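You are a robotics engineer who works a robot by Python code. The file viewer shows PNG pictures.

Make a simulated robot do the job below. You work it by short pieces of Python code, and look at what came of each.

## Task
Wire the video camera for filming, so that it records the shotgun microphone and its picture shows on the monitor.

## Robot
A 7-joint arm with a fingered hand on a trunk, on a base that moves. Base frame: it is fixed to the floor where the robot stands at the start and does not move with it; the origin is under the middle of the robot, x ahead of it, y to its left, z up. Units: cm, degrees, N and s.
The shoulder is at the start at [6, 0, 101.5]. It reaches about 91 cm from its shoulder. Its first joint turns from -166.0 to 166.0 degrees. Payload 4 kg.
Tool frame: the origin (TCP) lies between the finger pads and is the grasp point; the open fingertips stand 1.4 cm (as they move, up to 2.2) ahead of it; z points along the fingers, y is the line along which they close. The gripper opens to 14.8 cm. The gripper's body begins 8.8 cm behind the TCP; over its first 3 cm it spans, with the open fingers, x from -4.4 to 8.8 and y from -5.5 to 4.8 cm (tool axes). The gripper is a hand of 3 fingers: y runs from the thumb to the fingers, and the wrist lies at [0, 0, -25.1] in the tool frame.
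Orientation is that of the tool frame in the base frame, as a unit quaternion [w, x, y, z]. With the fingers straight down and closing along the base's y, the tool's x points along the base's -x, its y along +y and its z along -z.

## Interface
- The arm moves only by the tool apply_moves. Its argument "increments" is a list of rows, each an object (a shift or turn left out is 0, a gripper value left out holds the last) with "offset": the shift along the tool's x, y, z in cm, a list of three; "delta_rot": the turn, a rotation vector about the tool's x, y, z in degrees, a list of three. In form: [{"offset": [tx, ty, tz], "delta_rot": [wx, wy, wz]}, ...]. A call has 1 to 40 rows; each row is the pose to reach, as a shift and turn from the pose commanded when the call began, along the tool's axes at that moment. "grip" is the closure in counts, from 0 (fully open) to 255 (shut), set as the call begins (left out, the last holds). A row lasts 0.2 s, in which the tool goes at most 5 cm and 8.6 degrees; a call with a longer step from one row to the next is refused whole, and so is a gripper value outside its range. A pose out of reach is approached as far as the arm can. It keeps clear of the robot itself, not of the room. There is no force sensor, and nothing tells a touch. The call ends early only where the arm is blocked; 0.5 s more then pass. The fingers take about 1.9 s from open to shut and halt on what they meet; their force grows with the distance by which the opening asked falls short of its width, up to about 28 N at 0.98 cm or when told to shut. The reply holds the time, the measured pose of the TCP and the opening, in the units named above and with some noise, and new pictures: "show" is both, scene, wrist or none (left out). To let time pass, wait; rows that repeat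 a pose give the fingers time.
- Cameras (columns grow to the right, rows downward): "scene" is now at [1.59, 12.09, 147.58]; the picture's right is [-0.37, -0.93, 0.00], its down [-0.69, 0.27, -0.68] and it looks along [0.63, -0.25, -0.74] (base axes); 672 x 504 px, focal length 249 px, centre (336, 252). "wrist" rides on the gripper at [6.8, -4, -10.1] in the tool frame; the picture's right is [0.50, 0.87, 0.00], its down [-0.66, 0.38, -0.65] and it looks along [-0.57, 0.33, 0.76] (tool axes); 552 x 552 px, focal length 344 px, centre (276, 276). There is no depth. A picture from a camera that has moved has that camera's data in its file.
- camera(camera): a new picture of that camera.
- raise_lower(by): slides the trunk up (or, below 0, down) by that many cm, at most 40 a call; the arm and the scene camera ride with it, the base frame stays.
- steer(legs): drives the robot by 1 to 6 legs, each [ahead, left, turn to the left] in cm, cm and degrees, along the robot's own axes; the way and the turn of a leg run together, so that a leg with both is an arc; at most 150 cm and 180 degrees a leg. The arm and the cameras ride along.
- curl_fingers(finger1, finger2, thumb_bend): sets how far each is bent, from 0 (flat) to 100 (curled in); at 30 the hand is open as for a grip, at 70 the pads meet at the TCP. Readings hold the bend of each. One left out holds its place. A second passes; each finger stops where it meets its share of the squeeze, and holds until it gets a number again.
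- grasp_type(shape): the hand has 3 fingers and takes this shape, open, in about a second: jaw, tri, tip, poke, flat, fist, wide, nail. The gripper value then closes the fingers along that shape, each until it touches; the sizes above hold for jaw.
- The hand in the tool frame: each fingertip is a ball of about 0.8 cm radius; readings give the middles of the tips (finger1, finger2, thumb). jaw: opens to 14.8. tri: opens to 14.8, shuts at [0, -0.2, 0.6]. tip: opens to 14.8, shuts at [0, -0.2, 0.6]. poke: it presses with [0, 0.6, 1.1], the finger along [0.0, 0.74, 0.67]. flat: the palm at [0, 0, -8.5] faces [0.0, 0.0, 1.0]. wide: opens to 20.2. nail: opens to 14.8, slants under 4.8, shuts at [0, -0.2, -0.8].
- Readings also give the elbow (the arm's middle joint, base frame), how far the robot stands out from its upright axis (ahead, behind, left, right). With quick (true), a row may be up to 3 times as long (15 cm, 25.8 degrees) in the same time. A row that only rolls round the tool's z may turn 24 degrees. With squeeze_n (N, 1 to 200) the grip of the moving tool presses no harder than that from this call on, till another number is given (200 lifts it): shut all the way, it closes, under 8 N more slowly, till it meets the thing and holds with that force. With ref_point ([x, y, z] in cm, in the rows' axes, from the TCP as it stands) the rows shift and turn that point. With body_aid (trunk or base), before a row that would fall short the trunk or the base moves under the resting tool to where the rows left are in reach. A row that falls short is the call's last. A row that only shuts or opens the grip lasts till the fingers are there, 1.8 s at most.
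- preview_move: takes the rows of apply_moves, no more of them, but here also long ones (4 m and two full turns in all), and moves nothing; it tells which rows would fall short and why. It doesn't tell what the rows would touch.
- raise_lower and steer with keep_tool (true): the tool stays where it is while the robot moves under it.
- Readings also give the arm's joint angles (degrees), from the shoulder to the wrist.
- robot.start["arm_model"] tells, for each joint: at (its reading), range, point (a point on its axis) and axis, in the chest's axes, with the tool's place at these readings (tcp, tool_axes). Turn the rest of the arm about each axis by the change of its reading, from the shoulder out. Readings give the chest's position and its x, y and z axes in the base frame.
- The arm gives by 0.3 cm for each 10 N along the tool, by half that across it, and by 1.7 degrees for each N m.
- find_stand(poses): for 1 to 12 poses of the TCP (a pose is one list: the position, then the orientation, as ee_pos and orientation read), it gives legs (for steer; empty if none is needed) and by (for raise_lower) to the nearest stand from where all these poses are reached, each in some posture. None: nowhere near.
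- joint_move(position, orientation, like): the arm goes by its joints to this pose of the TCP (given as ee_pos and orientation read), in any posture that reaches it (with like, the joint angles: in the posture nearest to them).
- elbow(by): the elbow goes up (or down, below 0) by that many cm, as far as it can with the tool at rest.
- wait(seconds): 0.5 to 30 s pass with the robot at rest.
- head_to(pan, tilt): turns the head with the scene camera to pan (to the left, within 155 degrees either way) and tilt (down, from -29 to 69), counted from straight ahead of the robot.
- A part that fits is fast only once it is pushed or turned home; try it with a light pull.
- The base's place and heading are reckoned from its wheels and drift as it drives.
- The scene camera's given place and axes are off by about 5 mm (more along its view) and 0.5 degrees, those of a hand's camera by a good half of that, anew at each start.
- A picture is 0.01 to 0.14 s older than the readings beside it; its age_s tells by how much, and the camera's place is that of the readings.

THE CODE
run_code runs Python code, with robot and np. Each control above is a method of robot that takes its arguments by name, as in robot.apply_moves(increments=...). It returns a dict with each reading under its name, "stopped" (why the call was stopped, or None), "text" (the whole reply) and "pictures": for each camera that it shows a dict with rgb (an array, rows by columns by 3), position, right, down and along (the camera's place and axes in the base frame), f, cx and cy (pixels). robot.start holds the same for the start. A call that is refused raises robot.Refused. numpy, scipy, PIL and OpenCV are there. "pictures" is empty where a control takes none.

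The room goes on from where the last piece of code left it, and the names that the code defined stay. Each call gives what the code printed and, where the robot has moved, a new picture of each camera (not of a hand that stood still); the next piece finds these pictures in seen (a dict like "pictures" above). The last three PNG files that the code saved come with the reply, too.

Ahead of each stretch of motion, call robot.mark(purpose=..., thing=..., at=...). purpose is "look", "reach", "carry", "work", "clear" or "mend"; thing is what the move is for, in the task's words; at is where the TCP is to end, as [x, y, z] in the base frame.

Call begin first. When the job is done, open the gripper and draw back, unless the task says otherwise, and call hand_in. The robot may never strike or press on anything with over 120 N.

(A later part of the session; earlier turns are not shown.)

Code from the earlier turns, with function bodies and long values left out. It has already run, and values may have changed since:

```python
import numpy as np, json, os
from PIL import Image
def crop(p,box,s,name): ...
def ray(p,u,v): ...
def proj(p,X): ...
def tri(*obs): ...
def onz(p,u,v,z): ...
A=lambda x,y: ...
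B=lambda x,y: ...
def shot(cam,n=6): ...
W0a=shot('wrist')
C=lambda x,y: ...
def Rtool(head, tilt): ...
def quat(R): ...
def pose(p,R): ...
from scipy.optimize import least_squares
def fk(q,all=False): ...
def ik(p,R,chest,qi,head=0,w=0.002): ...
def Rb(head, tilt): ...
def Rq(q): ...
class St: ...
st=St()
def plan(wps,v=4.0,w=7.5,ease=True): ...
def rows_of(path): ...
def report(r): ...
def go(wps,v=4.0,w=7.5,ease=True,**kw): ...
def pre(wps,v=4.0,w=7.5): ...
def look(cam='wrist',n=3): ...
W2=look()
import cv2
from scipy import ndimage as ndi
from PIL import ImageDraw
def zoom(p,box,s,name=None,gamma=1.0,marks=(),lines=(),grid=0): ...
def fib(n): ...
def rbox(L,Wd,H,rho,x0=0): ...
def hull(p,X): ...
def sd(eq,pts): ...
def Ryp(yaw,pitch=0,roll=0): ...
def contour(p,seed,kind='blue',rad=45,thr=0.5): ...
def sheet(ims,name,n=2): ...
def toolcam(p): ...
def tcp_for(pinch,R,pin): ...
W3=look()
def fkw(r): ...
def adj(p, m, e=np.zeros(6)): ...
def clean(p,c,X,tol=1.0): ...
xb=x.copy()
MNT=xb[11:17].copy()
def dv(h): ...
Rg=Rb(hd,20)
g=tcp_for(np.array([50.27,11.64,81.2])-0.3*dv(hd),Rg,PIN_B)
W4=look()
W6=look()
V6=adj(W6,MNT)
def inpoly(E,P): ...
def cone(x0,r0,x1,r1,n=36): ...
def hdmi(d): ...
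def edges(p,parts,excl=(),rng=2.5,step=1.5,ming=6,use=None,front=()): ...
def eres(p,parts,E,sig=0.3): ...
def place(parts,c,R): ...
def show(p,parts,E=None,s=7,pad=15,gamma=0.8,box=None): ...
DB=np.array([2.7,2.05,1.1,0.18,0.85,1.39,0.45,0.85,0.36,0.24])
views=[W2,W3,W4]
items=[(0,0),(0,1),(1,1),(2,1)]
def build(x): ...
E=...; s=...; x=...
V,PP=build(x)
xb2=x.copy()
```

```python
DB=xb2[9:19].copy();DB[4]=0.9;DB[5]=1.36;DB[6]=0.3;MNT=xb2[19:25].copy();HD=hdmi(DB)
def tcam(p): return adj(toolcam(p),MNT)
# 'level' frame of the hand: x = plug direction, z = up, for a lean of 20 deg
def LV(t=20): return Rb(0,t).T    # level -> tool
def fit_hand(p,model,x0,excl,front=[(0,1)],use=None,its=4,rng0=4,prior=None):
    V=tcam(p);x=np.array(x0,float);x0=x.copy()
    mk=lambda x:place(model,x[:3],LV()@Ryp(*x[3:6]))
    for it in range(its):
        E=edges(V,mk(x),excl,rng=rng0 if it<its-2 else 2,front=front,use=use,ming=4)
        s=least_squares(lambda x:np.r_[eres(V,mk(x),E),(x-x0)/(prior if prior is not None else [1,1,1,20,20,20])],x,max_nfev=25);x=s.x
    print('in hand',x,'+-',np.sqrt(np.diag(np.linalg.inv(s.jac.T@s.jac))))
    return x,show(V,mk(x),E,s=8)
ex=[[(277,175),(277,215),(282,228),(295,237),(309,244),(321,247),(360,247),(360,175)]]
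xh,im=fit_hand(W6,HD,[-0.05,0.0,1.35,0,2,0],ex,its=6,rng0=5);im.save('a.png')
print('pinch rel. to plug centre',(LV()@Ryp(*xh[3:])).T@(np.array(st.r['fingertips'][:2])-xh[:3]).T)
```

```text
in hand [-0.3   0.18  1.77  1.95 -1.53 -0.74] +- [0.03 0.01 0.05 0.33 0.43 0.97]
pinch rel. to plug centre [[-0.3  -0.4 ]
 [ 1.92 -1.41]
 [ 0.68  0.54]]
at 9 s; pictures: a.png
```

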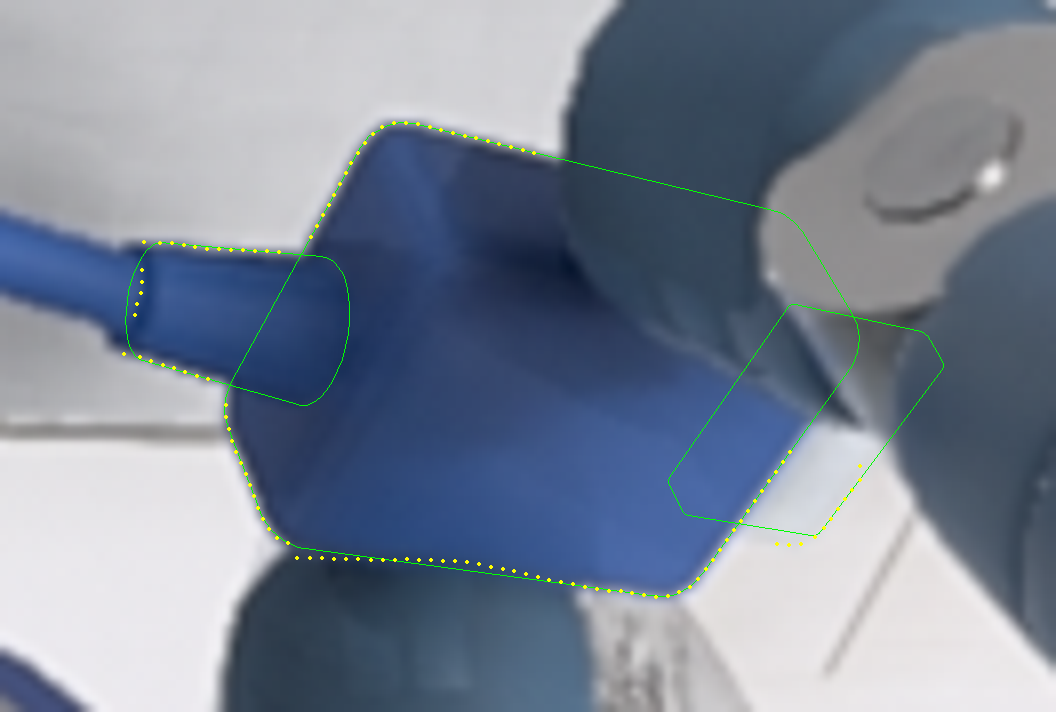

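```python
HF=21.7;n_=dv(HF);l_=dv(HF+90);up=np.array([0,0,1.])
# first socket estimates from the hand views W0a and W2
Va,Vb=adj(W0a,MNT),adj(W2,MNT,xb2[25:31])
zoom(W2,(0,250,100,340),10,'b.png',gamma=0.6,grid=10)
print('phones',tri((Va,287.5,289.3),(Vb,42,285.3)),'mic',tri((Va,268.8,287.6),(Vb,2.3,264.8)))
def onplane(p,u,v,P0,n):
    o,d=ray(p,u,v);return o+d*((P0-o)@n)/(d@n)
PH=tri((Va,287.5,289.3),(Vb,42,285.3))[0]
SK={k:onplane(Va,*uv,PH,n_) for k,uv in {'phones':(287.5,289.3),'mic':(268.8,287.6),'video':(246.7,284.8),'mout':(194,277),'in':(160,273)}.items()};print(SK)
def camat(p,R):
    c=tcam(W6);return dict(c,position=p+R@c['position'],right=R@c['right'],down=R@c['down'],along=R@c['along'])
TIP=np.array([-0.05,0.05,1.42])+LV()@np.array([2.25,0,0])
im=Image.fromarray(W6['rgb'].astype(np.uint8)).resize((1104,1104));d=ImageDraw.Draw(im)
for j,(back,left,hi,h) in enumerate([(6,0,5,21.7),(3,0,5,21.7),(6,4,4,45),(2,0,3,21.7),(1.5,1.5,0.5,21.7),(0.3,0,0,21.7)]):
    R=Rb(h,20);p=SK['video']-back*n_+left*l_+hi*up-R@TIP;c=camat(p,R);print(j,p)
    for k,X in SK.items():
        u=proj(c,X)*2;d.ellipse([u[0]-4,u[1]-4,u[0]+4,u[1]+4],fill=(255,0,0));d.text((u[0]+5,u[1]),f'{j}{k}',fill=(255,0,0))
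im.save('a.png')
```

```text
phones (array([69.03, 14.51, 84.33]), [0.09, 0.09]) mic (array([70.95, 11.58, 83.68]), [0.05, 0.05])
{'phones': array([69.06, 14.43, 84.38]), 'mic': array([70.34, 11.19, 84.46]), 'video': array([71.85,  7.41, 84.33]), 'mout': array([75.41, -1.53, 83.73]), 'in': array([77.65, -7.16, 83.63])}
0 [63.67  4.21 90.65]
1 [66.46  5.32 90.65]
2 [62.79  6.97 89.65]
3 [67.39  5.69 88.65]
4 [67.3   7.26 86.15]
5 [68.97  6.31 85.65]
at 9 s; pictures: b.png, a.png
```

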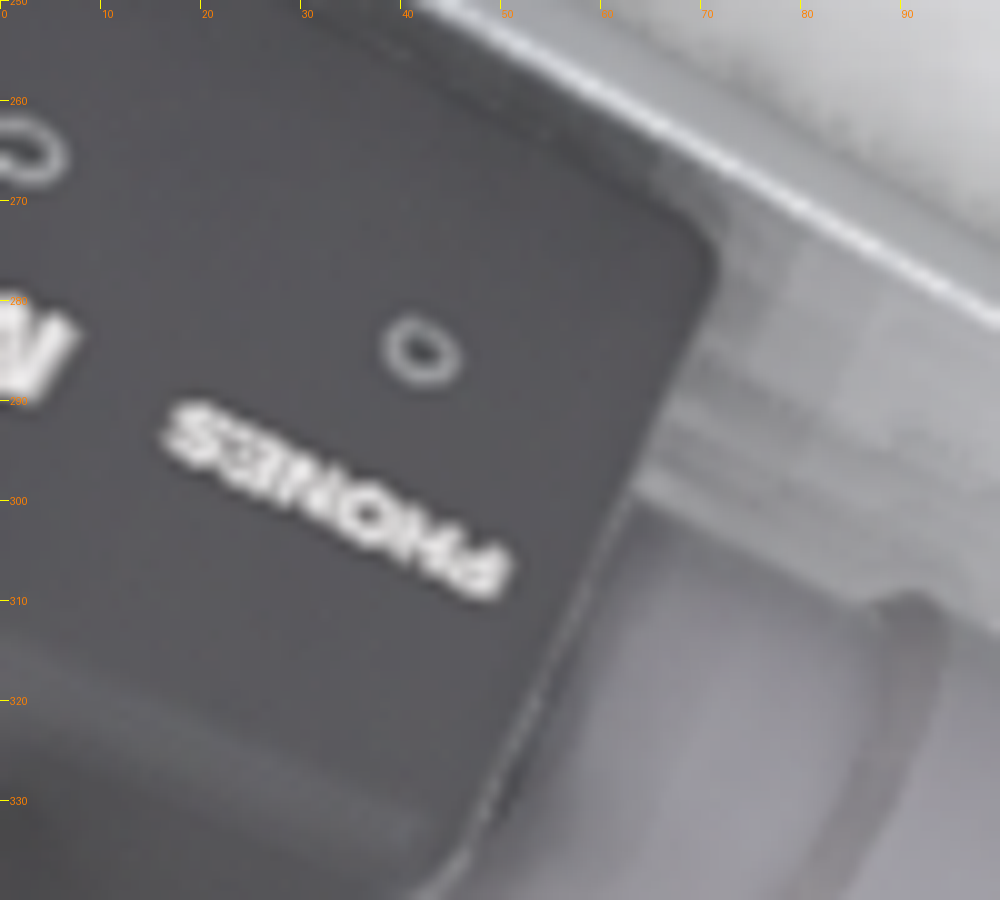

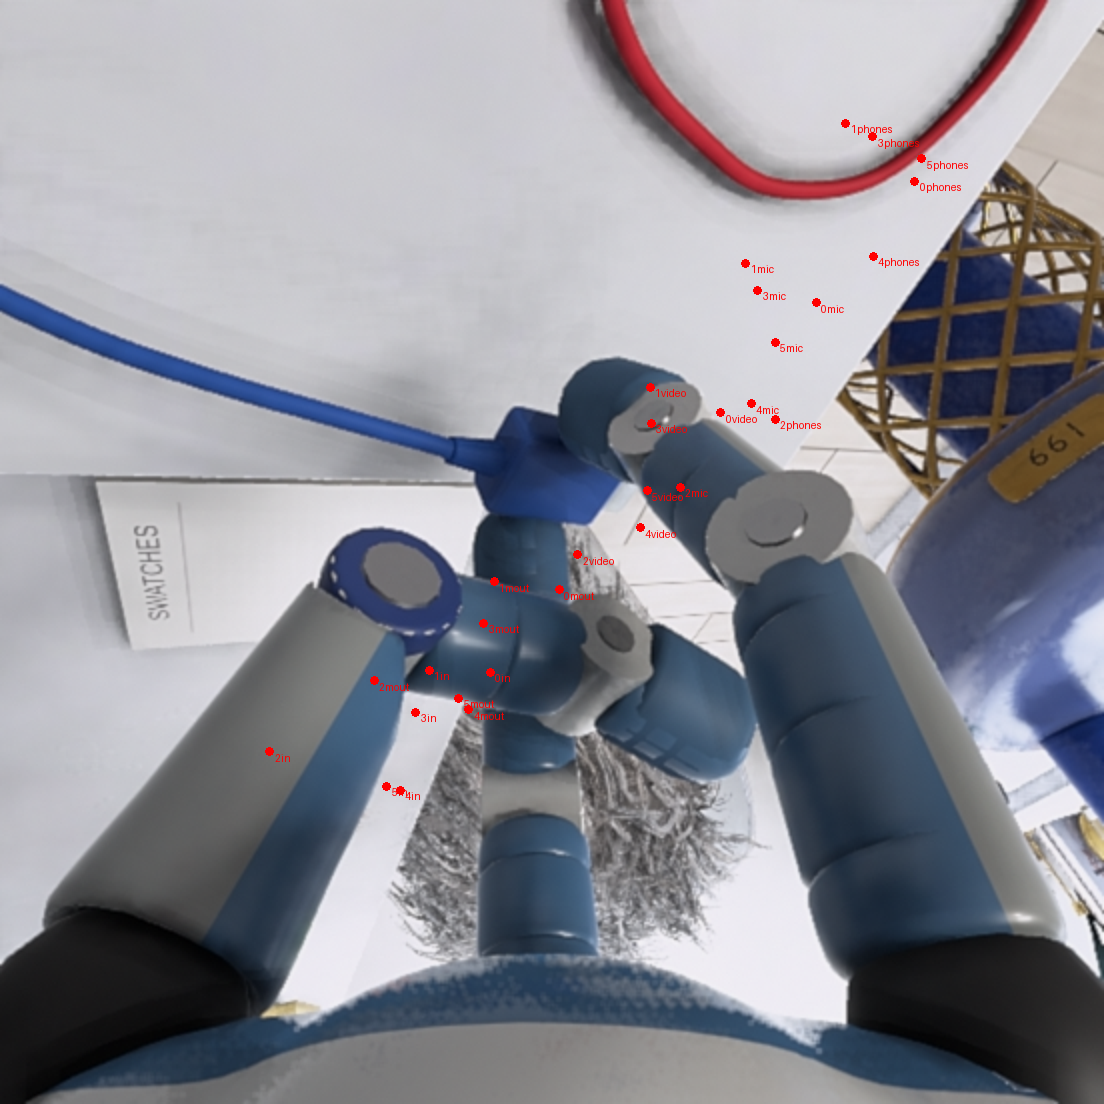

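```python
r=go([([54,14.5,87],Rb(140,20)),([58.5,13.5,88],Rb(85,20))])
W7=look();S7=look('scene')
crop(S7,(220,180,370,310),7,'a.png')
```

```text
t 12.8 stopped None ee [58.56, 13.5, 87.9] err [ 0.06  0.   -0.1 ] rot err [-0.06 -0.16 -0.03]
  q [-2.8, 36.6, 3.8, 86.8, 21.4, 54.7, -91.4] bend [64.0, 63.0, 99.0] tips [[1.56, 0.04, 1.11], [-1.72, 0.06, 1.12], [-0.06, 2.81, -3.85]] chest [0.05, -0.05, 101.31]
at 13 s; pictures: scene, wrist, a.png
```

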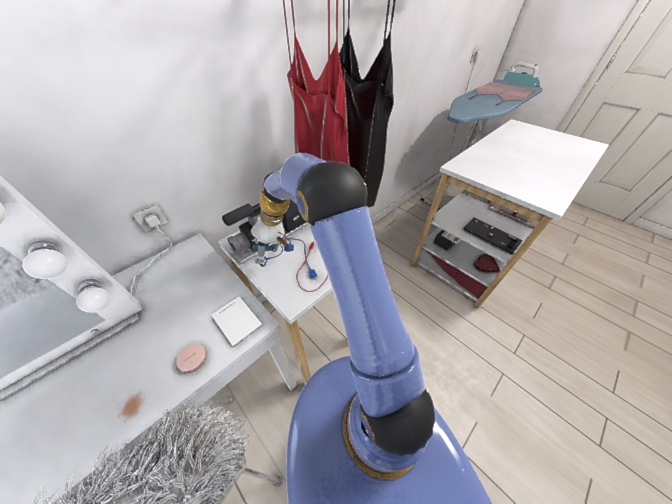

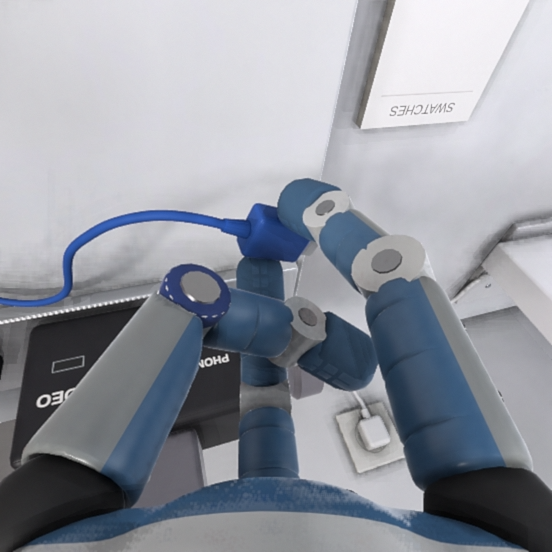

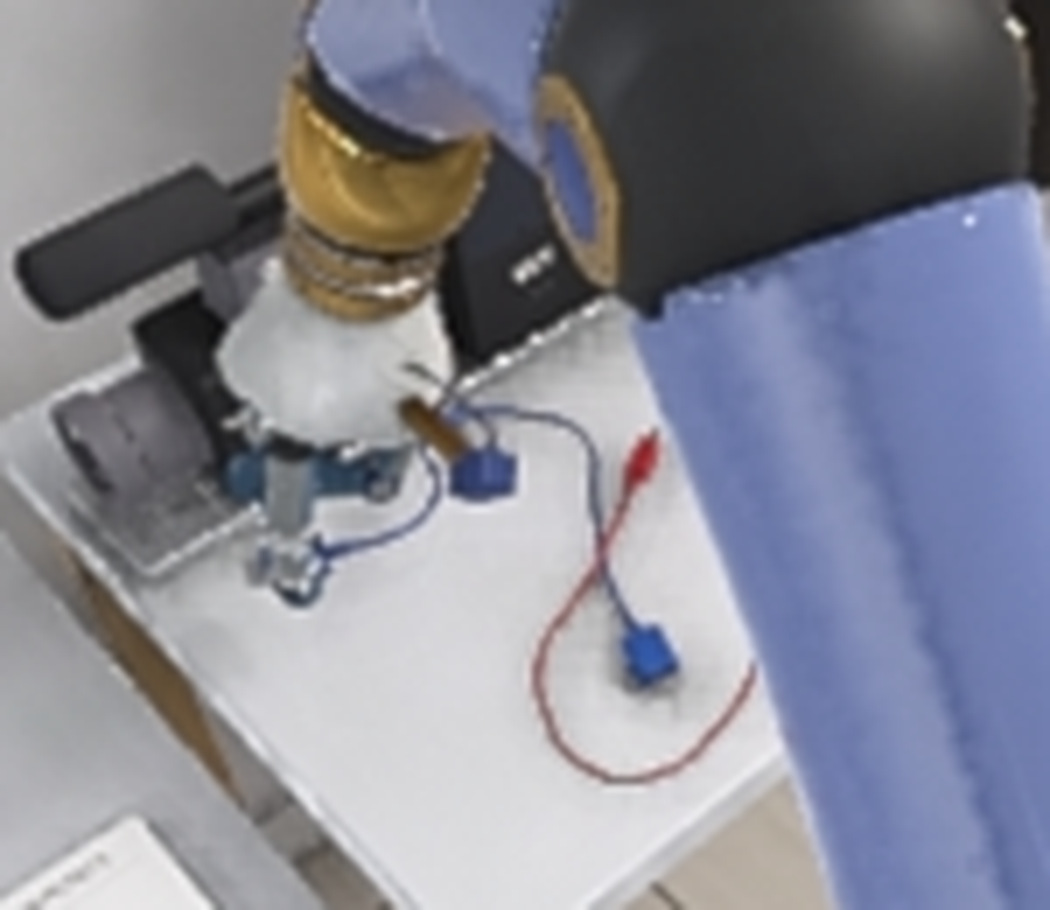

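```python
zoom(W7,(30,335,110,415),12,'b.png',gamma=0.6,grid=10)
R=Rb(24,20);p=SK['video']-3.0*n_+2.6*l_+0.8*up-R@TIP;print(p)
r=go([([62.5,10,87.8],Rb(50,20)),(p,R)],v=3)
W8=look();S8=look('scene')
crop(S8,(220,180,370,310),7,'a.png')
zoom(W8,(230,120,480,320),5,'c.png',gamma=0.6,grid=20)
```

```text
[65.54  7.63 86.45]
t 15.3 stopped None ee [65.52, 7.83, 86.13] err [-0.02  0.2  -0.32] rot err [-0.14 -0.08 -0.09]
  q [-14.7, 38.4, -14.5, 88.1, 25.6, 37.8, -37.3] bend [64.0, 63.0, 100.0] tips [[1.56, 0.04, 1.11], [-1.72, 0.06, 1.12], [-0.06, 2.81, -3.85]] chest [0.05, -0.06, 101.31]
at 16 s; pictures: scene, wrist, b.png, a.png, c.png
```

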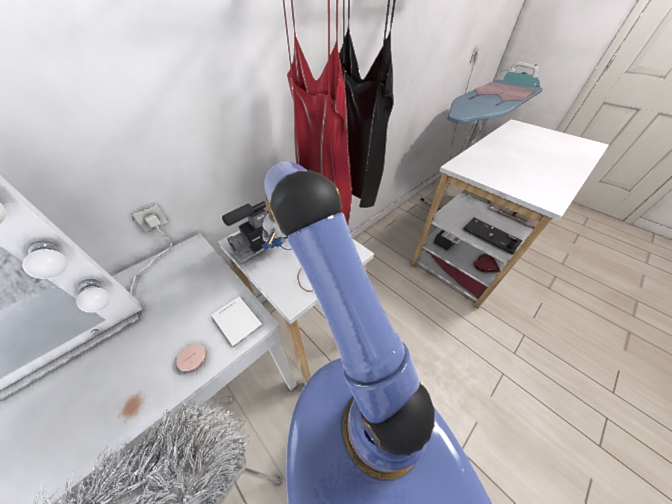

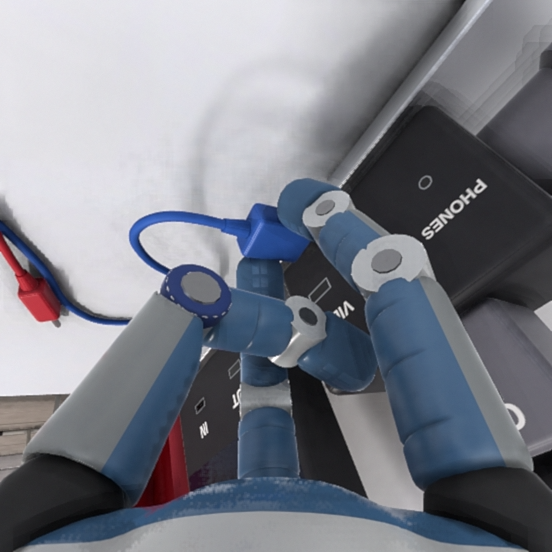

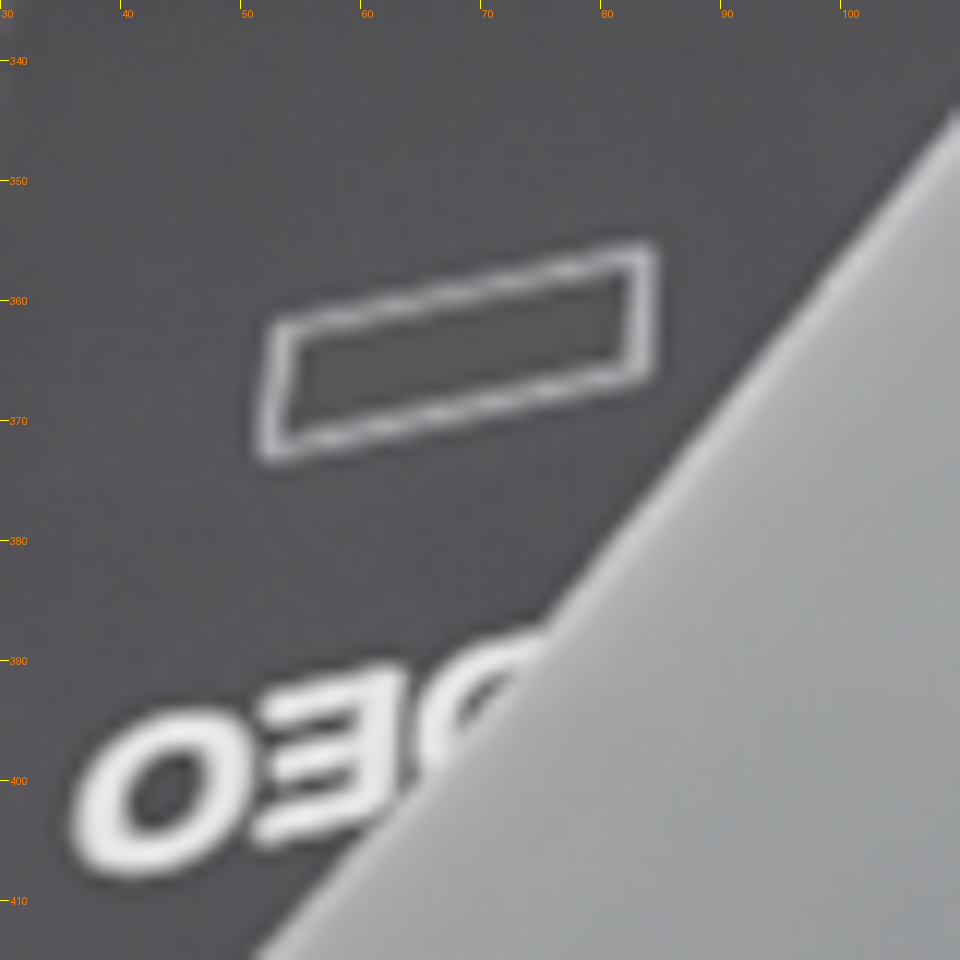

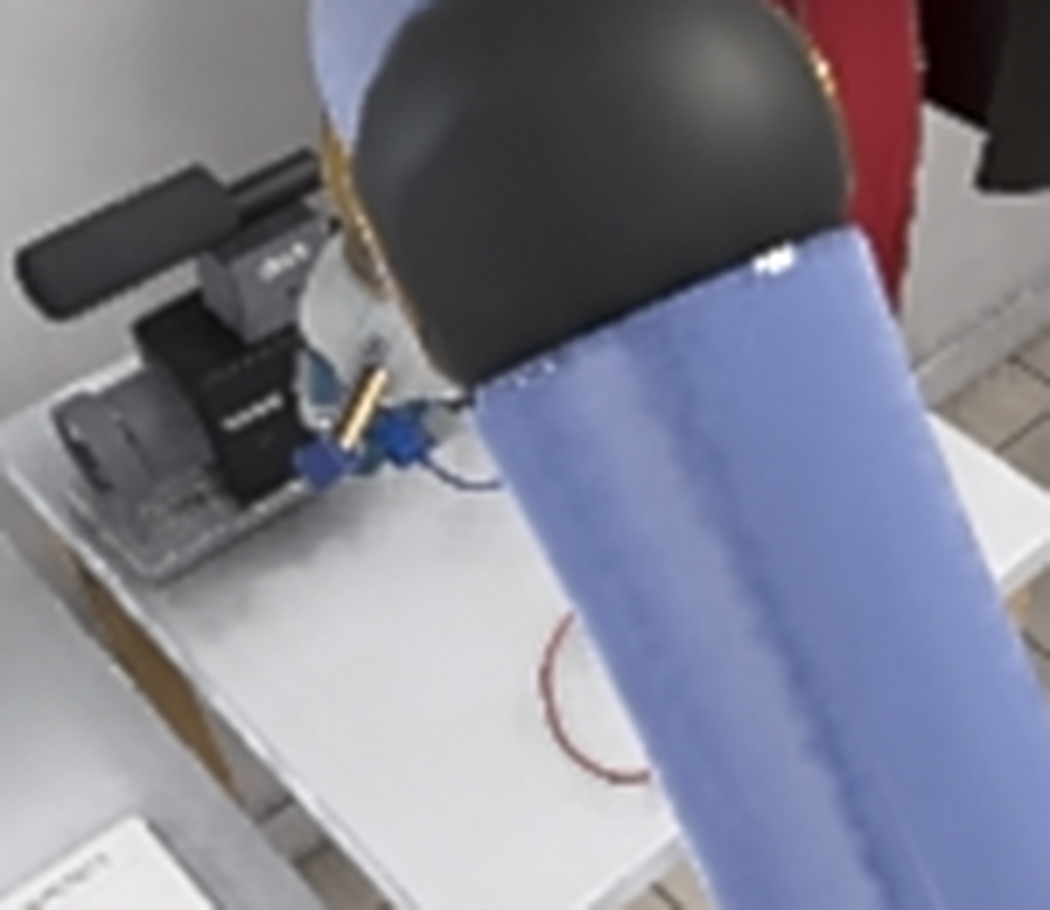

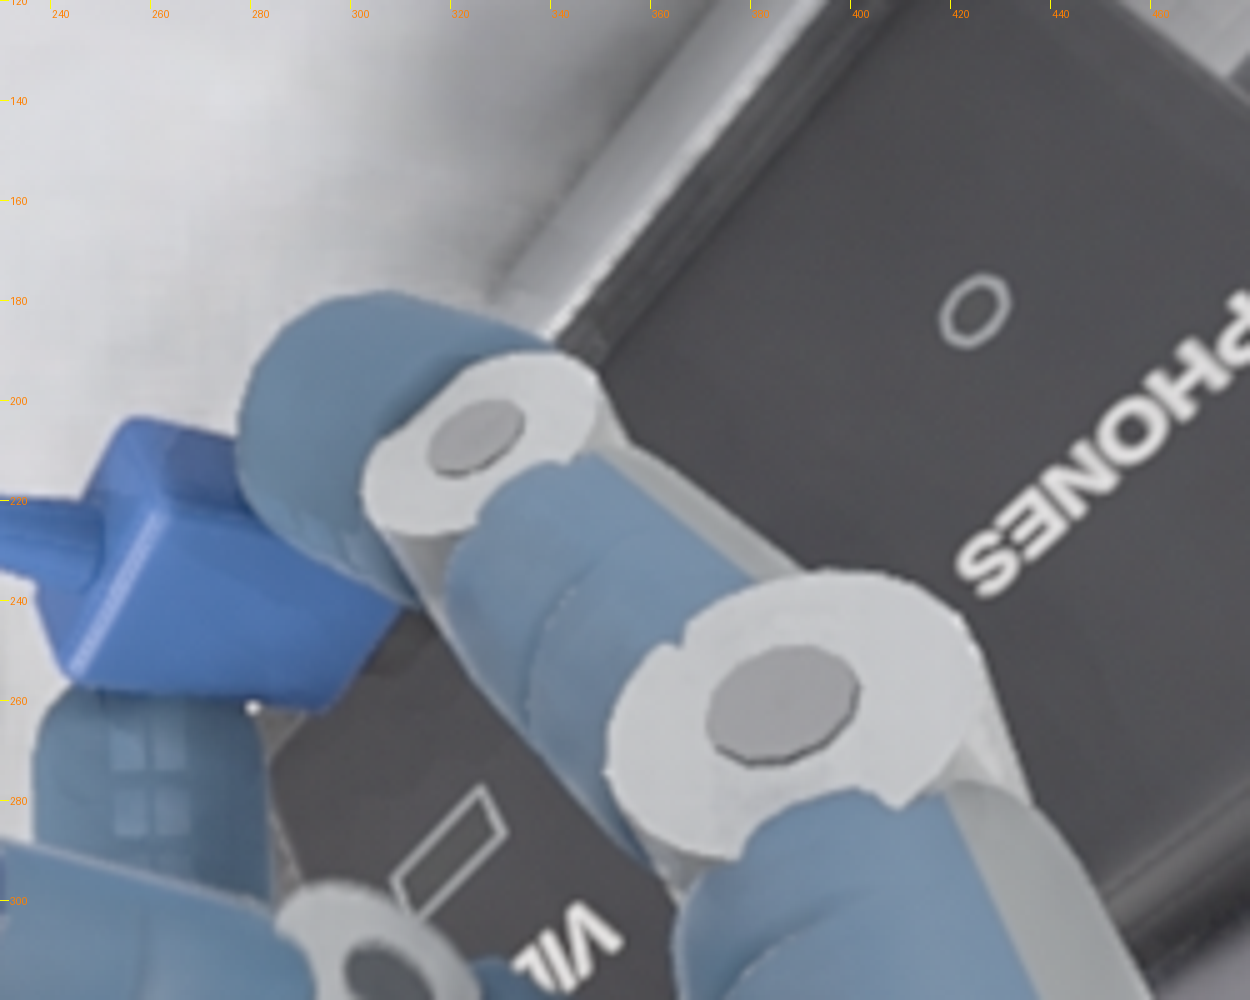

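```python
def ridge(p,curve,excl=(),rng=2.5,step=1.0,minc=12,sign=1):
    img=np.asarray(p['rgb'],float).mean(2)*sign;h,eq=hull(p,curve)
    s=np.r_[0,np.cumsum(np.linalg.norm(np.diff(h,axis=0),axis=1))];t=np.arange(0,s[-1],step)
    f=lambda t:np.c_[np.interp(t%s[-1],s,h[:,0]),np.interp(t%s[-1],s,h[:,1])]
    P=f(t);Tn=f(t+.7)-f(t-.7);Tn/=np.linalg.norm(Tn,axis=1)[:,None];N=np.c_[Tn[:,1],-Tn[:,0]]
    ok=(P.min(1)>2)&(P.max(1)<550)
    for E in excl: ok&=~inpoly(E,P)
    o=np.arange(-rng,rng+.01,0.25);pts=[]
    for a,n in zip(P[ok],N[ok]):
        q=a+o[:,None]*n-0.5;pr=ndi.map_coordinates(img,[q[:,1],q[:,0]],order=3,prefilter=False);i=pr.argmax();lo=pr.min()
        if pr[i]-lo<minc or i in(0,len(o)-1): continue
        w=np.clip(pr-(lo+0.6*(pr[i]-lo)),0,None)*(abs(o-o[i])<1.5);pts.append(a+n*(w@o)/w.sum())
    return np.array(pts).reshape(-1,2)
def rect(c,h,w,ht): return np.array([c+a*w/2*dv(h+90)+b*ht/2*up for a,b in((1,1),(1,-1),(-1,-1),(-1,1))])
def ring(c,h,r): 
    a=np.linspace(0,2*np.pi,40,endpoint=False);return c+r*(np.cos(a)[:,None]*dv(h+90)+np.sin(a)[:,None]*up)
ims=[zoom(W8,(185,385,215,425),14,gamma=0.6,grid=5),zoom(W8,(300,270,340,310),14,gamma=0.6,grid=5),zoom(W0a,(235,275,295,305),10,gamma=0.6,grid=5),zoom(W0a,(148,262,208,292),10,gamma=0.6,grid=5)]
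sheet(ims,'a.png')
V7,V8=adj(W7,MNT),adj(W8,MNT)
c7=[(83.6,356.1),(83.2,366.1),(52.3,372.6),(53.5,362.3)];c8=[(326.3,277.7),(330.8,286.5),(313.3,303.8),(308.6,295.7)]
for a,b in zip(c7,c8): print(tri((V7,*a),(V8,*b)))
print('phones',tri((Va,287.5,289.3),(Vb,42,285.1),(V8,425,182.2)))
```

```text
(array([70.86,  8.05, 84.91]), [0.08, 0.08])
(array([70.82,  8.05, 85.54]), [0.07, 0.07])
(array([71.57,  6.62, 85.41]), [0.05, 0.05])
(array([71.39,  6.63, 84.91]), [0.08, 0.08])
phones (array([68.05, 13.83, 85.51]), [0.09, 0.21, 0.12])
at 16 s; pictures: a.png
```

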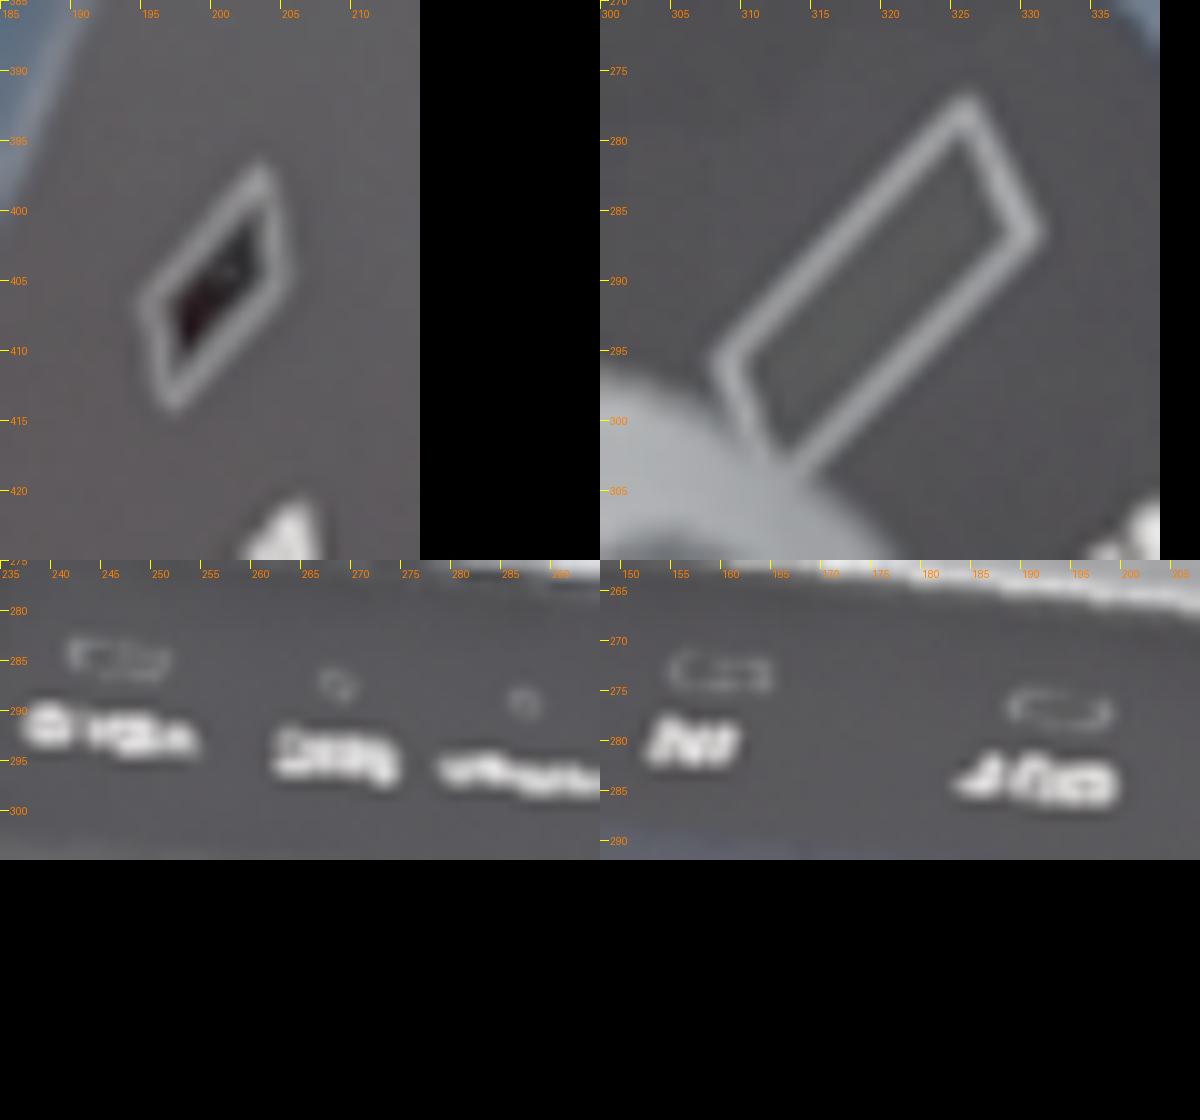

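```python
import time
def lineridge(p,a,b,rng=3,n=25,sign=1):
    img=np.asarray(p['rgb'],float).mean(2)*sign;a=np.array(a,float);b=np.array(b,float);t=(b-a)/np.linalg.norm(b-a);N=np.array([t[1],-t[0]]);o=np.arange(-rng,rng+.01,.25);out=[]
    for s in np.linspace(0,1,n):
        c=a+s*(b-a);pr=0
        for dt in(-2,-1,0,1,2):
            q=c+dt*t+o[:,None]*N-.5;pr=pr+ndi.map_coordinates(img,[q[:,1],q[:,0]],order=1)
        i=pr.argmax();w=np.clip(pr-(pr.min()+.75*(pr[i]-pr.min())),0,None)*(abs(o-o[i])<1.5);out.append(c+N*(w@o)/w.sum())
    return np.array(out)
def lres(p,P0,d,pts):
    a,b=proj(p,P0),proj(p,P0+d);t=(b-a)/np.linalg.norm(b-a);return (pts-a)@np.array([t[1],-t[0]])
class BA:
    def __init__(s): s.v={};s.pr={};s.terms=[]
    def par(s,k,v,sig=None,mean=None):
        s.v[k]=np.atleast_1d(np.array(v,float))
        if sig is not None: s.pr[k]=(s.v[k].copy() if mean is None else np.array(mean,float),np.array(sig,float))
    def solve(s,n=10):
        for it in range(n):
            keys=list(s.v);idx={};o=0
            for k in keys: idx[k]=o;o+=len(s.v[k])
            H=np.zeros((o,o));g=np.zeros(o);cost=0
            for name,deps,f in s.terms:
                r=f(s.v);J=np.zeros((len(r),o));cost+=r@r
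                for k in deps:
                    for j in range(len(s.v[k])):
                        s.v[k][j]+=1e-3;J[:,idx[k]+j]=(f(s.v)-r)/1e-3;s.v[k][j]-=1e-3
                H+=J.T@J;g+=J.T@r
            for k,(m,sg) in s.pr.items():
                w=np.ones(len(m))/sg**2;i=np.arange(len(m))+idx[k];H[i,i]+=w;g[i]+=w*(s.v[k]-m);cost+=(w*(s.v[k]-m)**2).sum()
            H+=1e-6*np.eye(o);d=-np.linalg.solve(H,g)
            for k in keys: s.v[k]=s.v[k]+0.8*d[idx[k]:idx[k]+len(s.v[k])]
        s.C=np.linalg.inv(H);s.idx=idx;return cost
    def sig(s,k): return np.sqrt(np.diag(s.C))[s.idx[k]:s.idx[k]+len(s.v[k])]
    def rep(s,keys):
        for k in keys: print(k,s.v[k],'+-',s.sig(k))
def rob(d,c=0.5): return np.sign(d)*c*np.sqrt(np.log1p((d/c)**2))
ba=BA();VW={}
def addview(k,p):
    VW[k]=p;ba.par('e'+k,np.zeros(6),[.1,.1,.1,.12,.12,.12])
def cam(v,k): return adj(VW[k],v['m'],v['e'+k])
ba.par('m',MNT,[.2,.2,.35,.3,.3,.3],np.zeros(6))
for k,p in {'0':W0a,'2':W2,'3':W3,'4':W4,'7':W7,'8':W8}.items(): addview(k,p)
ba.par('h',21.7,5);ba.par('video',[71.15,7.33,85.2],5);ba.par('mic',[3.9,0],[2,.03]);ba.par('phones',[7.25,0],[2,.03]);ba.par('in',[-15.4,-0.7,0],[3,3,1]);ba.par('mout',-9.5,3)
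ba.par('rs',[1.57,.58],.3);ba.par('rr',.25,.1);ba.par('rail',[-.5,80.9],3)
ba.par('D',DB,.15);ba.par('eb',0,.25);ba.par('b1',[51.9,-.27,198,0],[3,3,10,1]);ba.par('b2',[50.1,11.8,188,0],[3,3,10,1]);ba.par('zt',80.12,.12)
ba.par('hand6',xh,[1,1,1,20,20,20])
def sock(v,k):
    h=v['h'][0];c=v['video'].copy()
    if k in('mic','phones'): c+=v[k][0]*dv(h+90)+v[k][1]*up
    if k=='in': c+=v[k][0]*dv(h+90)+v[k][1]*up+v[k][2]*dv(h)
    if k=='mout': c+=v[k][0]*dv(h+90)+v['in'][1]*up+v['in'][2]*dv(h)
    if k=='out': c+=v[k][0]*dv(h+90)+v[k][1]*up+v[k][2]*dv(h)
    return c
def scurve(v,k): return rect(sock(v,k),v['h'][0],*v['rs']) if k in('video','in','mout') else ring(sock(v,k),v['h'][0],v['rr'][0])
def sdeps(vk,k): return list({'m','e'+vk,'h','video',k,'in' if k=='mout' else k})
def addpt(vk,k,u,w,sig=.4): ba.terms.append((f'pt{vk}{k}',sdeps(vk,k),lambda v:(proj(cam(v,vk),sock(v,k))-[u,w])/sig))
def addcurve(vk,k,excl=(),rng=2.0,shift=None):
    c=cam(ba.v,vk)
    if shift is not None:
        d=np.array(shift)-proj(c,sock(ba.v,k));c=dict(c,cx=c['cx']+d[0],cy=c['cy']+d[1])
    pts=ridge(c,scurve(ba.v,k),excl,rng);w=min(1,np.sqrt(12/len(pts)))/0.2
    ba.terms.append((f'cv{vk}{k}',sdeps(vk,k)+['rs','rr'],lambda v:rob(sd(hull(cam(v,vk),scurve(v,k))[1],pts))*w));return pts
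def addrail(vk,a,b):
    pts=lineridge(VW[vk],a,b)
    ba.terms.append((f'rail{vk}',['m','e'+vk,'h','video','rail'],lambda v:rob(lres(cam(v,vk),np.r_[(v['video']+v['rail'][0]*dv(v['h'][0]))[:2],v['rail'][1]],dv(v['h'][0]+90),pts))/1.2));return pts
for a in [('0','video',246.8,285.0),('0','mic',268.7,287.4),('0','phones',287.4,289.3),('0','in',160.2,273.2),('0','mout',194,277.1),('2','phones',42.1,285.0),('2','mic',2.0,265,.7),('8','phones',425,182.2),('8','in',200.1,405.4),('7','video',68.1,364.2),('8','video',319.8,291)]: addpt(*a)
ba.terms=[t for t in ba.terms]
rl=[addrail('0',(140,258.4),(322,277.3)),addrail('2',(50,253.5),(118,292.5)),addrail('8',(345,182),(440,58)),addrail('7',(5,321.5),(145,297))]
print(ba.solve(6))
ba.terms=[t for t in ba.terms if t[0] not in('pt7video','pt8video','pt8phones','pt8in')]
cv=[('7',addcurve('7','video')),('8',addcurve('8','video',[[(295,296),(310,300),(320,306),(310,315),(295,315)]])),('8',addcurve('8','phones')),('8',addcurve('8','in',rng=1.5))]
def eterm(p,parts,E,b):
    d=np.concatenate([sd(hull(p,X)[1],e) for X,e in zip(parts,E) if len(e)])-b;return rob(d)/0.25*min(1,np.sqrt(25/len(d)))
def tabplug(v,k): return place(hdmi(v['D']),np.array([v[k][0],v[k][1],v['zt'][0]+v['D'][2]/2]),Ryp(v[k][2],v[k][3]))
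V,PP=build(xb2)
for (i,kk),vk in zip(items,'2234'):
    E=edges(V[i],PP[kk],rng=1.8,front=[(0,1)]);k='b1' if kk==0 else 'b2'
    ba.terms.append((f'pl{vk}{k}',['m','e'+vk,'D','eb',k,'zt'],lambda v,E=E,vk=vk,k=k:eterm(cam(v,vk),tabplug(v,k),E,v['eb'][0])))
def handplug(v,k,model=None): return place(hdmi(v['D']) if model is None else model,v[k][:3],LV()@Ryp(*v[k][3:]))
ex8=[[(275,175),(275,215),(281,228),(294,237),(308,244),(321,247),(360,247),(360,175)]]
for k,W,e,mid in (('hand6',W6,ex,-0.05),('hand8',W8,ex8,-0.07)):
    xx,im=fit_hand(W,HD,xh,e);ba.par(k,xx,[1,1,1,20,20,20])
    E=edges(tcam(W),handplug(ba.v,k,HD),e,rng=2,front=[(0,1)],ming=4)
    ba.terms.append((k,['m','D','eb',k],lambda v,E=E,W=W,k=k,mid=mid:np.r_[eterm(adj(toolcam(W),v['m']),handplug(v,k),E,v['eb'][0]),(v[k][0]-mid)/0.06]))
t0=time.time();print(ba.solve(10),time.time()-t0)
ba.rep(list(ba.v));print({n:round(float(f(ba.v)@f(ba.v)),1) for n,d,f in ba.terms})
ims=[]
for (vk,pts),k in zip(cv,('video','video','phones','in')):
    c=cam(ba.v,vk);ims.append(show(c,[scurve(ba.v,k)],[pts],s=10,pad=8,gamma=.6))
sheet(ims,'a.png');show(adj(toolcam(W8),ba.v['m']),handplug(ba.v,'hand8'),E,s=8,gamma=.6).save('b.png')
```

```text
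204.7409710113599
in hand [-0.3   0.18  1.78  1.95 -1.52 -0.76] +- [0.03 0.01 0.05 0.33 0.43 0.98]
in hand [-0.24  0.15  1.69  3.69 -0.42 -0.75] +- [0.03 0.01 0.05 0.39 0.53 1.02]
1811.2770392681346 6.251127481460571
m [ 0.11  0.63 -0.58  0.12 -0.19 -0.13] +- [0.09 0.09 0.11 0.15 0.17 0.22]
e0 [ 0.04  0.07  0.01 -0.11  0.06 -0.03] +- [0.09 0.09 0.1  0.1  0.1  0.11]
e2 [ 0.02  0.12 -0.04 -0.04 -0.04  0.04] +- [0.08 0.07 0.09 0.1  0.1  0.11]
e3 [-0.04  0.09 -0.03 -0.04 -0.02  0.03] +- [0.07 0.06 0.07 0.11 0.11 0.11]
e4 [-0.13 -0.08  0.05  0.11 -0.07 -0.04] +- [0.07 0.06 0.07 0.11 0.11 0.11]
e7 [ 0.11 -0.02  0.05  0.02  0.06 -0.01] +- [0.07 0.07 0.09 0.11 0.11 0.12]
e8 [ 0.01 -0.06 -0.1   0.02  0.   -0.02] +- [0.08 0.08 0.09 0.11 0.11 0.11]
h [21.7] +- [0.44]
video [71.26  7.27 85.69] +- [0.19 0.1  0.16]
mic [3.9  0.01] +- [0.08 0.03]
phones [7.35 0.  ] +- [0.09 0.02]
in [-15.58  -0.8    0.23] +- [0.11 0.11 0.15]
mout [-9.62] +- [0.1]
rs [1.55 0.62] +- [0.02 0.01]
rr [0.26] +- [0.]
rail [-6.05 71.01] +- [2.85 2.69]
D [ 2.84  2.14  1.22  0.28  0.98  1.4   0.12  0.84 -0.37  0.32] +- [0.03 0.02 0.02 0.02 0.02 0.03 0.04 0.02 0.02 0.01]
eb [-0.23] +- [0.14]
b1 [ 52.1   -0.36 198.09  -0.1 ] +- [0.08 0.07 0.31 0.9 ]
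b2 [ 50.22  11.9  188.22  -0.36] +- [0.08 0.07 0.35 0.4 ]
zt [80.44] +- [0.09]
hand6 [-0.07  7.96  1.48  3.79 -0.63  2.98] +- [ 0.06  0.9   1.   19.83 19.9  19.92]
hand8 [ -0.04  -0.37   0.59  66.64  49.01 -14.83] +- [0.05 0.09 0.15 2.16 0.63 1.55]
{'pt0video': 0.6, 'pt0mic': 0.2, 'pt0phones': 0.1, 'pt0in': 0.2, 'pt0mout': 0.0, 'pt2phones': 1.0, 'pt2mic': 0.4, 'rail0': 41.1, 'rail2': 45.9, 'rail8': 52.0, 'rail7': 51.0, 'cv7video': 4.2, 'cv8video': 3.8, 'cv8phones': 1.4, 'cv8in': 6.9, 'pl2b1': 40.7, 'pl2b2': 51.8, 'pl3b2': 20.2, 'pl4b2': 28.8, 'hand6': 1108.7, 'hand8': 192.6}
at 16 s; pictures: a.png, b.png
```

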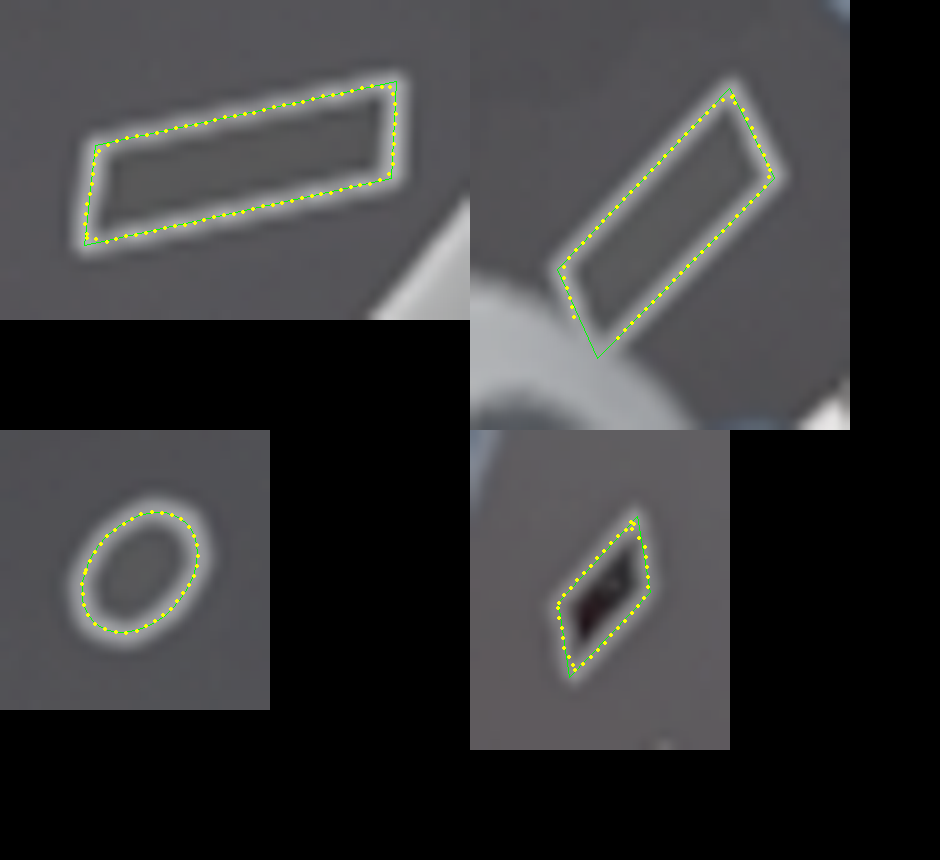

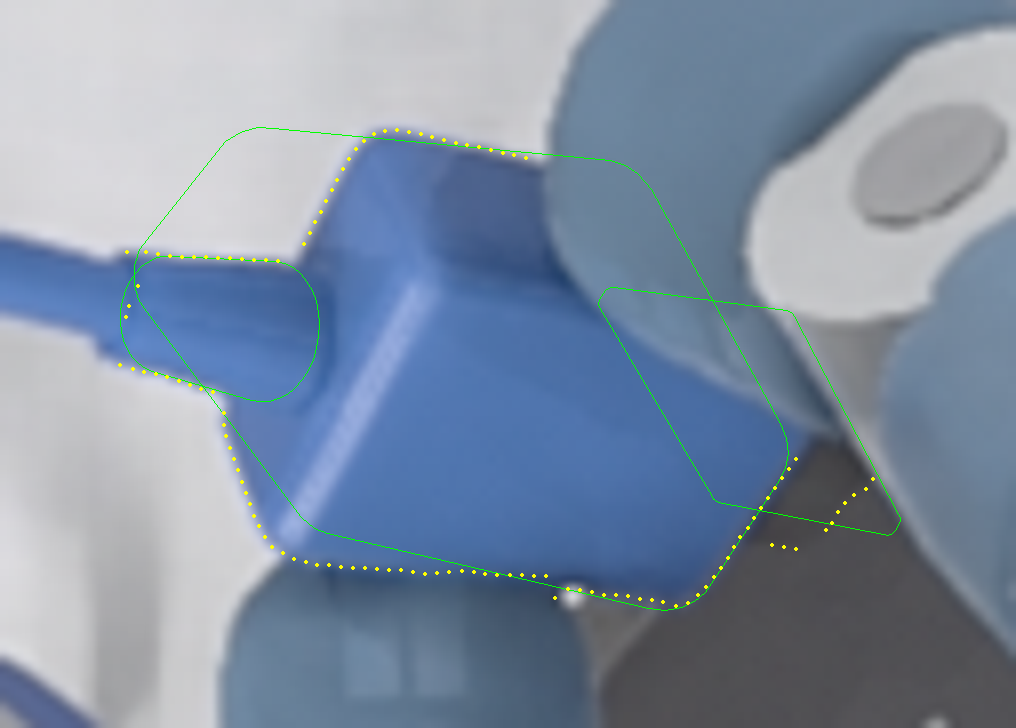

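```python
def rob(d,c=0.4): return np.sign(d)*c*np.sqrt(2*(np.sqrt(1+(d/c)**2)-1))
def _cost(s):
    return sum(float(f(s.v)@f(s.v)) for n,d,f in s.terms)+sum((((s.v[k]-m)/sg)**2).sum() for k,(m,sg) in s.pr.items())
def _solve(s,n=10):
    keys=list(s.v);idx={};o=0
    for k in keys: idx[k]=o;o+=len(s.v[k])
    for it in range(n):
        H=np.zeros((o,o));g=np.zeros(o);cost=0
        for name,deps,f in s.terms:
            r=f(s.v);J=np.zeros((len(r),o));cost+=r@r
            for k in deps:
                for j in range(len(s.v[k])):
                    s.v[k][j]+=1e-4;J[:,idx[k]+j]=(f(s.v)-r)/1e-4;s.v[k][j]-=1e-4
            H+=J.T@J;g+=J.T@r
        for k,(m,sg) in s.pr.items():
            w=np.ones(len(m))/sg**2;i=np.arange(len(m))+idx[k];H[i,i]+=w;g[i]+=w*(s.v[k]-m);cost+=(w*(s.v[k]-m)**2).sum()
        H+=1e-6*np.eye(o);d=-np.linalg.solve(H,g);v0={k:s.v[k].copy() for k in keys}
        for a in(1,.5,.25,.1,.03,0):
            for k in keys: s.v[k]=v0[k]+a*d[idx[k]:idx[k]+len(s.v[k])]
            c=_cost(s)
            if c<=cost: break
        if cost-c<0.01: break
    s.C=np.linalg.inv(H);s.idx=idx;return c
BA.solve=_solve
sheet([zoom(VW[k],tuple(int(a) for a in np.r_[p.min(0)-10,p.max(0)+10]),3.5,marks=p) for k,p in zip('0287',rl)],'a.png')
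ba.terms=[t for t in ba.terms if not t[0].startswith('rail')]
ba.v.update(m=MNT.copy(),D=DB.copy(),eb=np.zeros(1),hand6=xh.copy(),hand8=np.array([-.24,.15,1.69,3.69,-.42,-.75]),zt=np.array([80.1]),b1=np.array([51.9,-.27,198,0]),b2=np.array([50.1,11.8,188,0]))
for k,i in(('2',25),('3',31),('4',37)): ba.v['e'+k]=xb2[i:i+6].copy()
print(ba.solve(30));ba.rep(list(ba.v));print({n:round(float(f(ba.v)@f(ba.v)),1) for n,d,f in ba.terms})
show(adj(toolcam(W8),ba.v['m']),handplug(ba.v,'hand8'),E,s=8,gamma=.6).save('b.png')
```

```text
306.03588303389034
m [ 0.03  0.06 -0.31 -0.15 -0.15 -0.11] +- [0.09 0.1  0.12 0.15 0.17 0.23]
e0 [ 0.    0.04 -0.   -0.06  0.   -0.02] +- [0.09 0.09 0.1  0.1  0.1  0.11]
e2 [-0.08  0.04  0.03 -0.04 -0.03 -0.04] +- [0.08 0.07 0.09 0.11 0.1  0.11]
e3 [ 0.06  0.11 -0.04 -0.06  0.02  0.06] +- [0.07 0.06 0.06 0.11 0.11 0.11]
e4 [-0.01 -0.01  0.05  0.05 -0.   -0.02] +- [0.07 0.06 0.07 0.11 0.11 0.11]
e7 [ 0.01 -0.03  0.01  0.02  0.   -0.  ] +- [0.08 0.07 0.09 0.11 0.11 0.12]
e8 [-0.08 -0.02  0.02  0.01 -0.05  0.  ] +- [0.08 0.09 0.09 0.11 0.11 0.11]
h [21.76] +- [0.44]
video [71.59  7.19 84.89] +- [0.2 0.1 0.2]
mic [3.99 0.  ] +- [0.09 0.03]
phones [ 7.5  -0.01] +- [0.1  0.02]
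in [-15.61  -0.64   0.04] +- [0.11 0.11 0.16]
mout [-9.62] +- [0.1]
rs [1.59 0.63] +- [0.02 0.01]
rr [0.26] +- [0.]
rail [-0.5 80.9] +- [3. 3.]
D [2.81 2.1  1.21 0.27 0.92 1.41 0.3  0.87 0.38 0.29] +- [0.03 0.02 0.02 0.02 0.01 0.02 0.03 0.01 0.01 0.01]
eb [-0.22] +- [0.14]
b1 [ 52.08  -0.51 198.19  -0.84] +- [0.08 0.07 0.3  0.88]
b2 [ 50.24  11.63 187.44  -1.3 ] +- [0.08 0.07 0.34 0.39]
zt [80.12] +- [0.11]
hand6 [-0.12  0.08  1.68  1.57 -2.14 -1.24] +- [0.04 0.08 0.12 0.42 0.49 0.94]
hand8 [-0.07  0.05  1.61  3.21 -1.14 -1.1 ] +- [0.04 0.08 0.12 0.44 0.52 0.98]
{'pt0video': 0.0, 'pt0mic': 0.1, 'pt0phones': 0.1, 'pt0in': 0.2, 'pt0mout': 0.0, 'pt2phones': 0.2, 'pt2mic': 0.1, 'cv7video': 4.4, 'cv8video': 3.9, 'cv8phones': 1.5, 'cv8in': 7.0, 'pl2b1': 50.1, 'pl2b2': 69.2, 'pl3b2': 20.9, 'pl4b2': 30.5, 'hand6': 49.3, 'hand8': 57.9}
at 16 s; pictures: a.png, b.png
```

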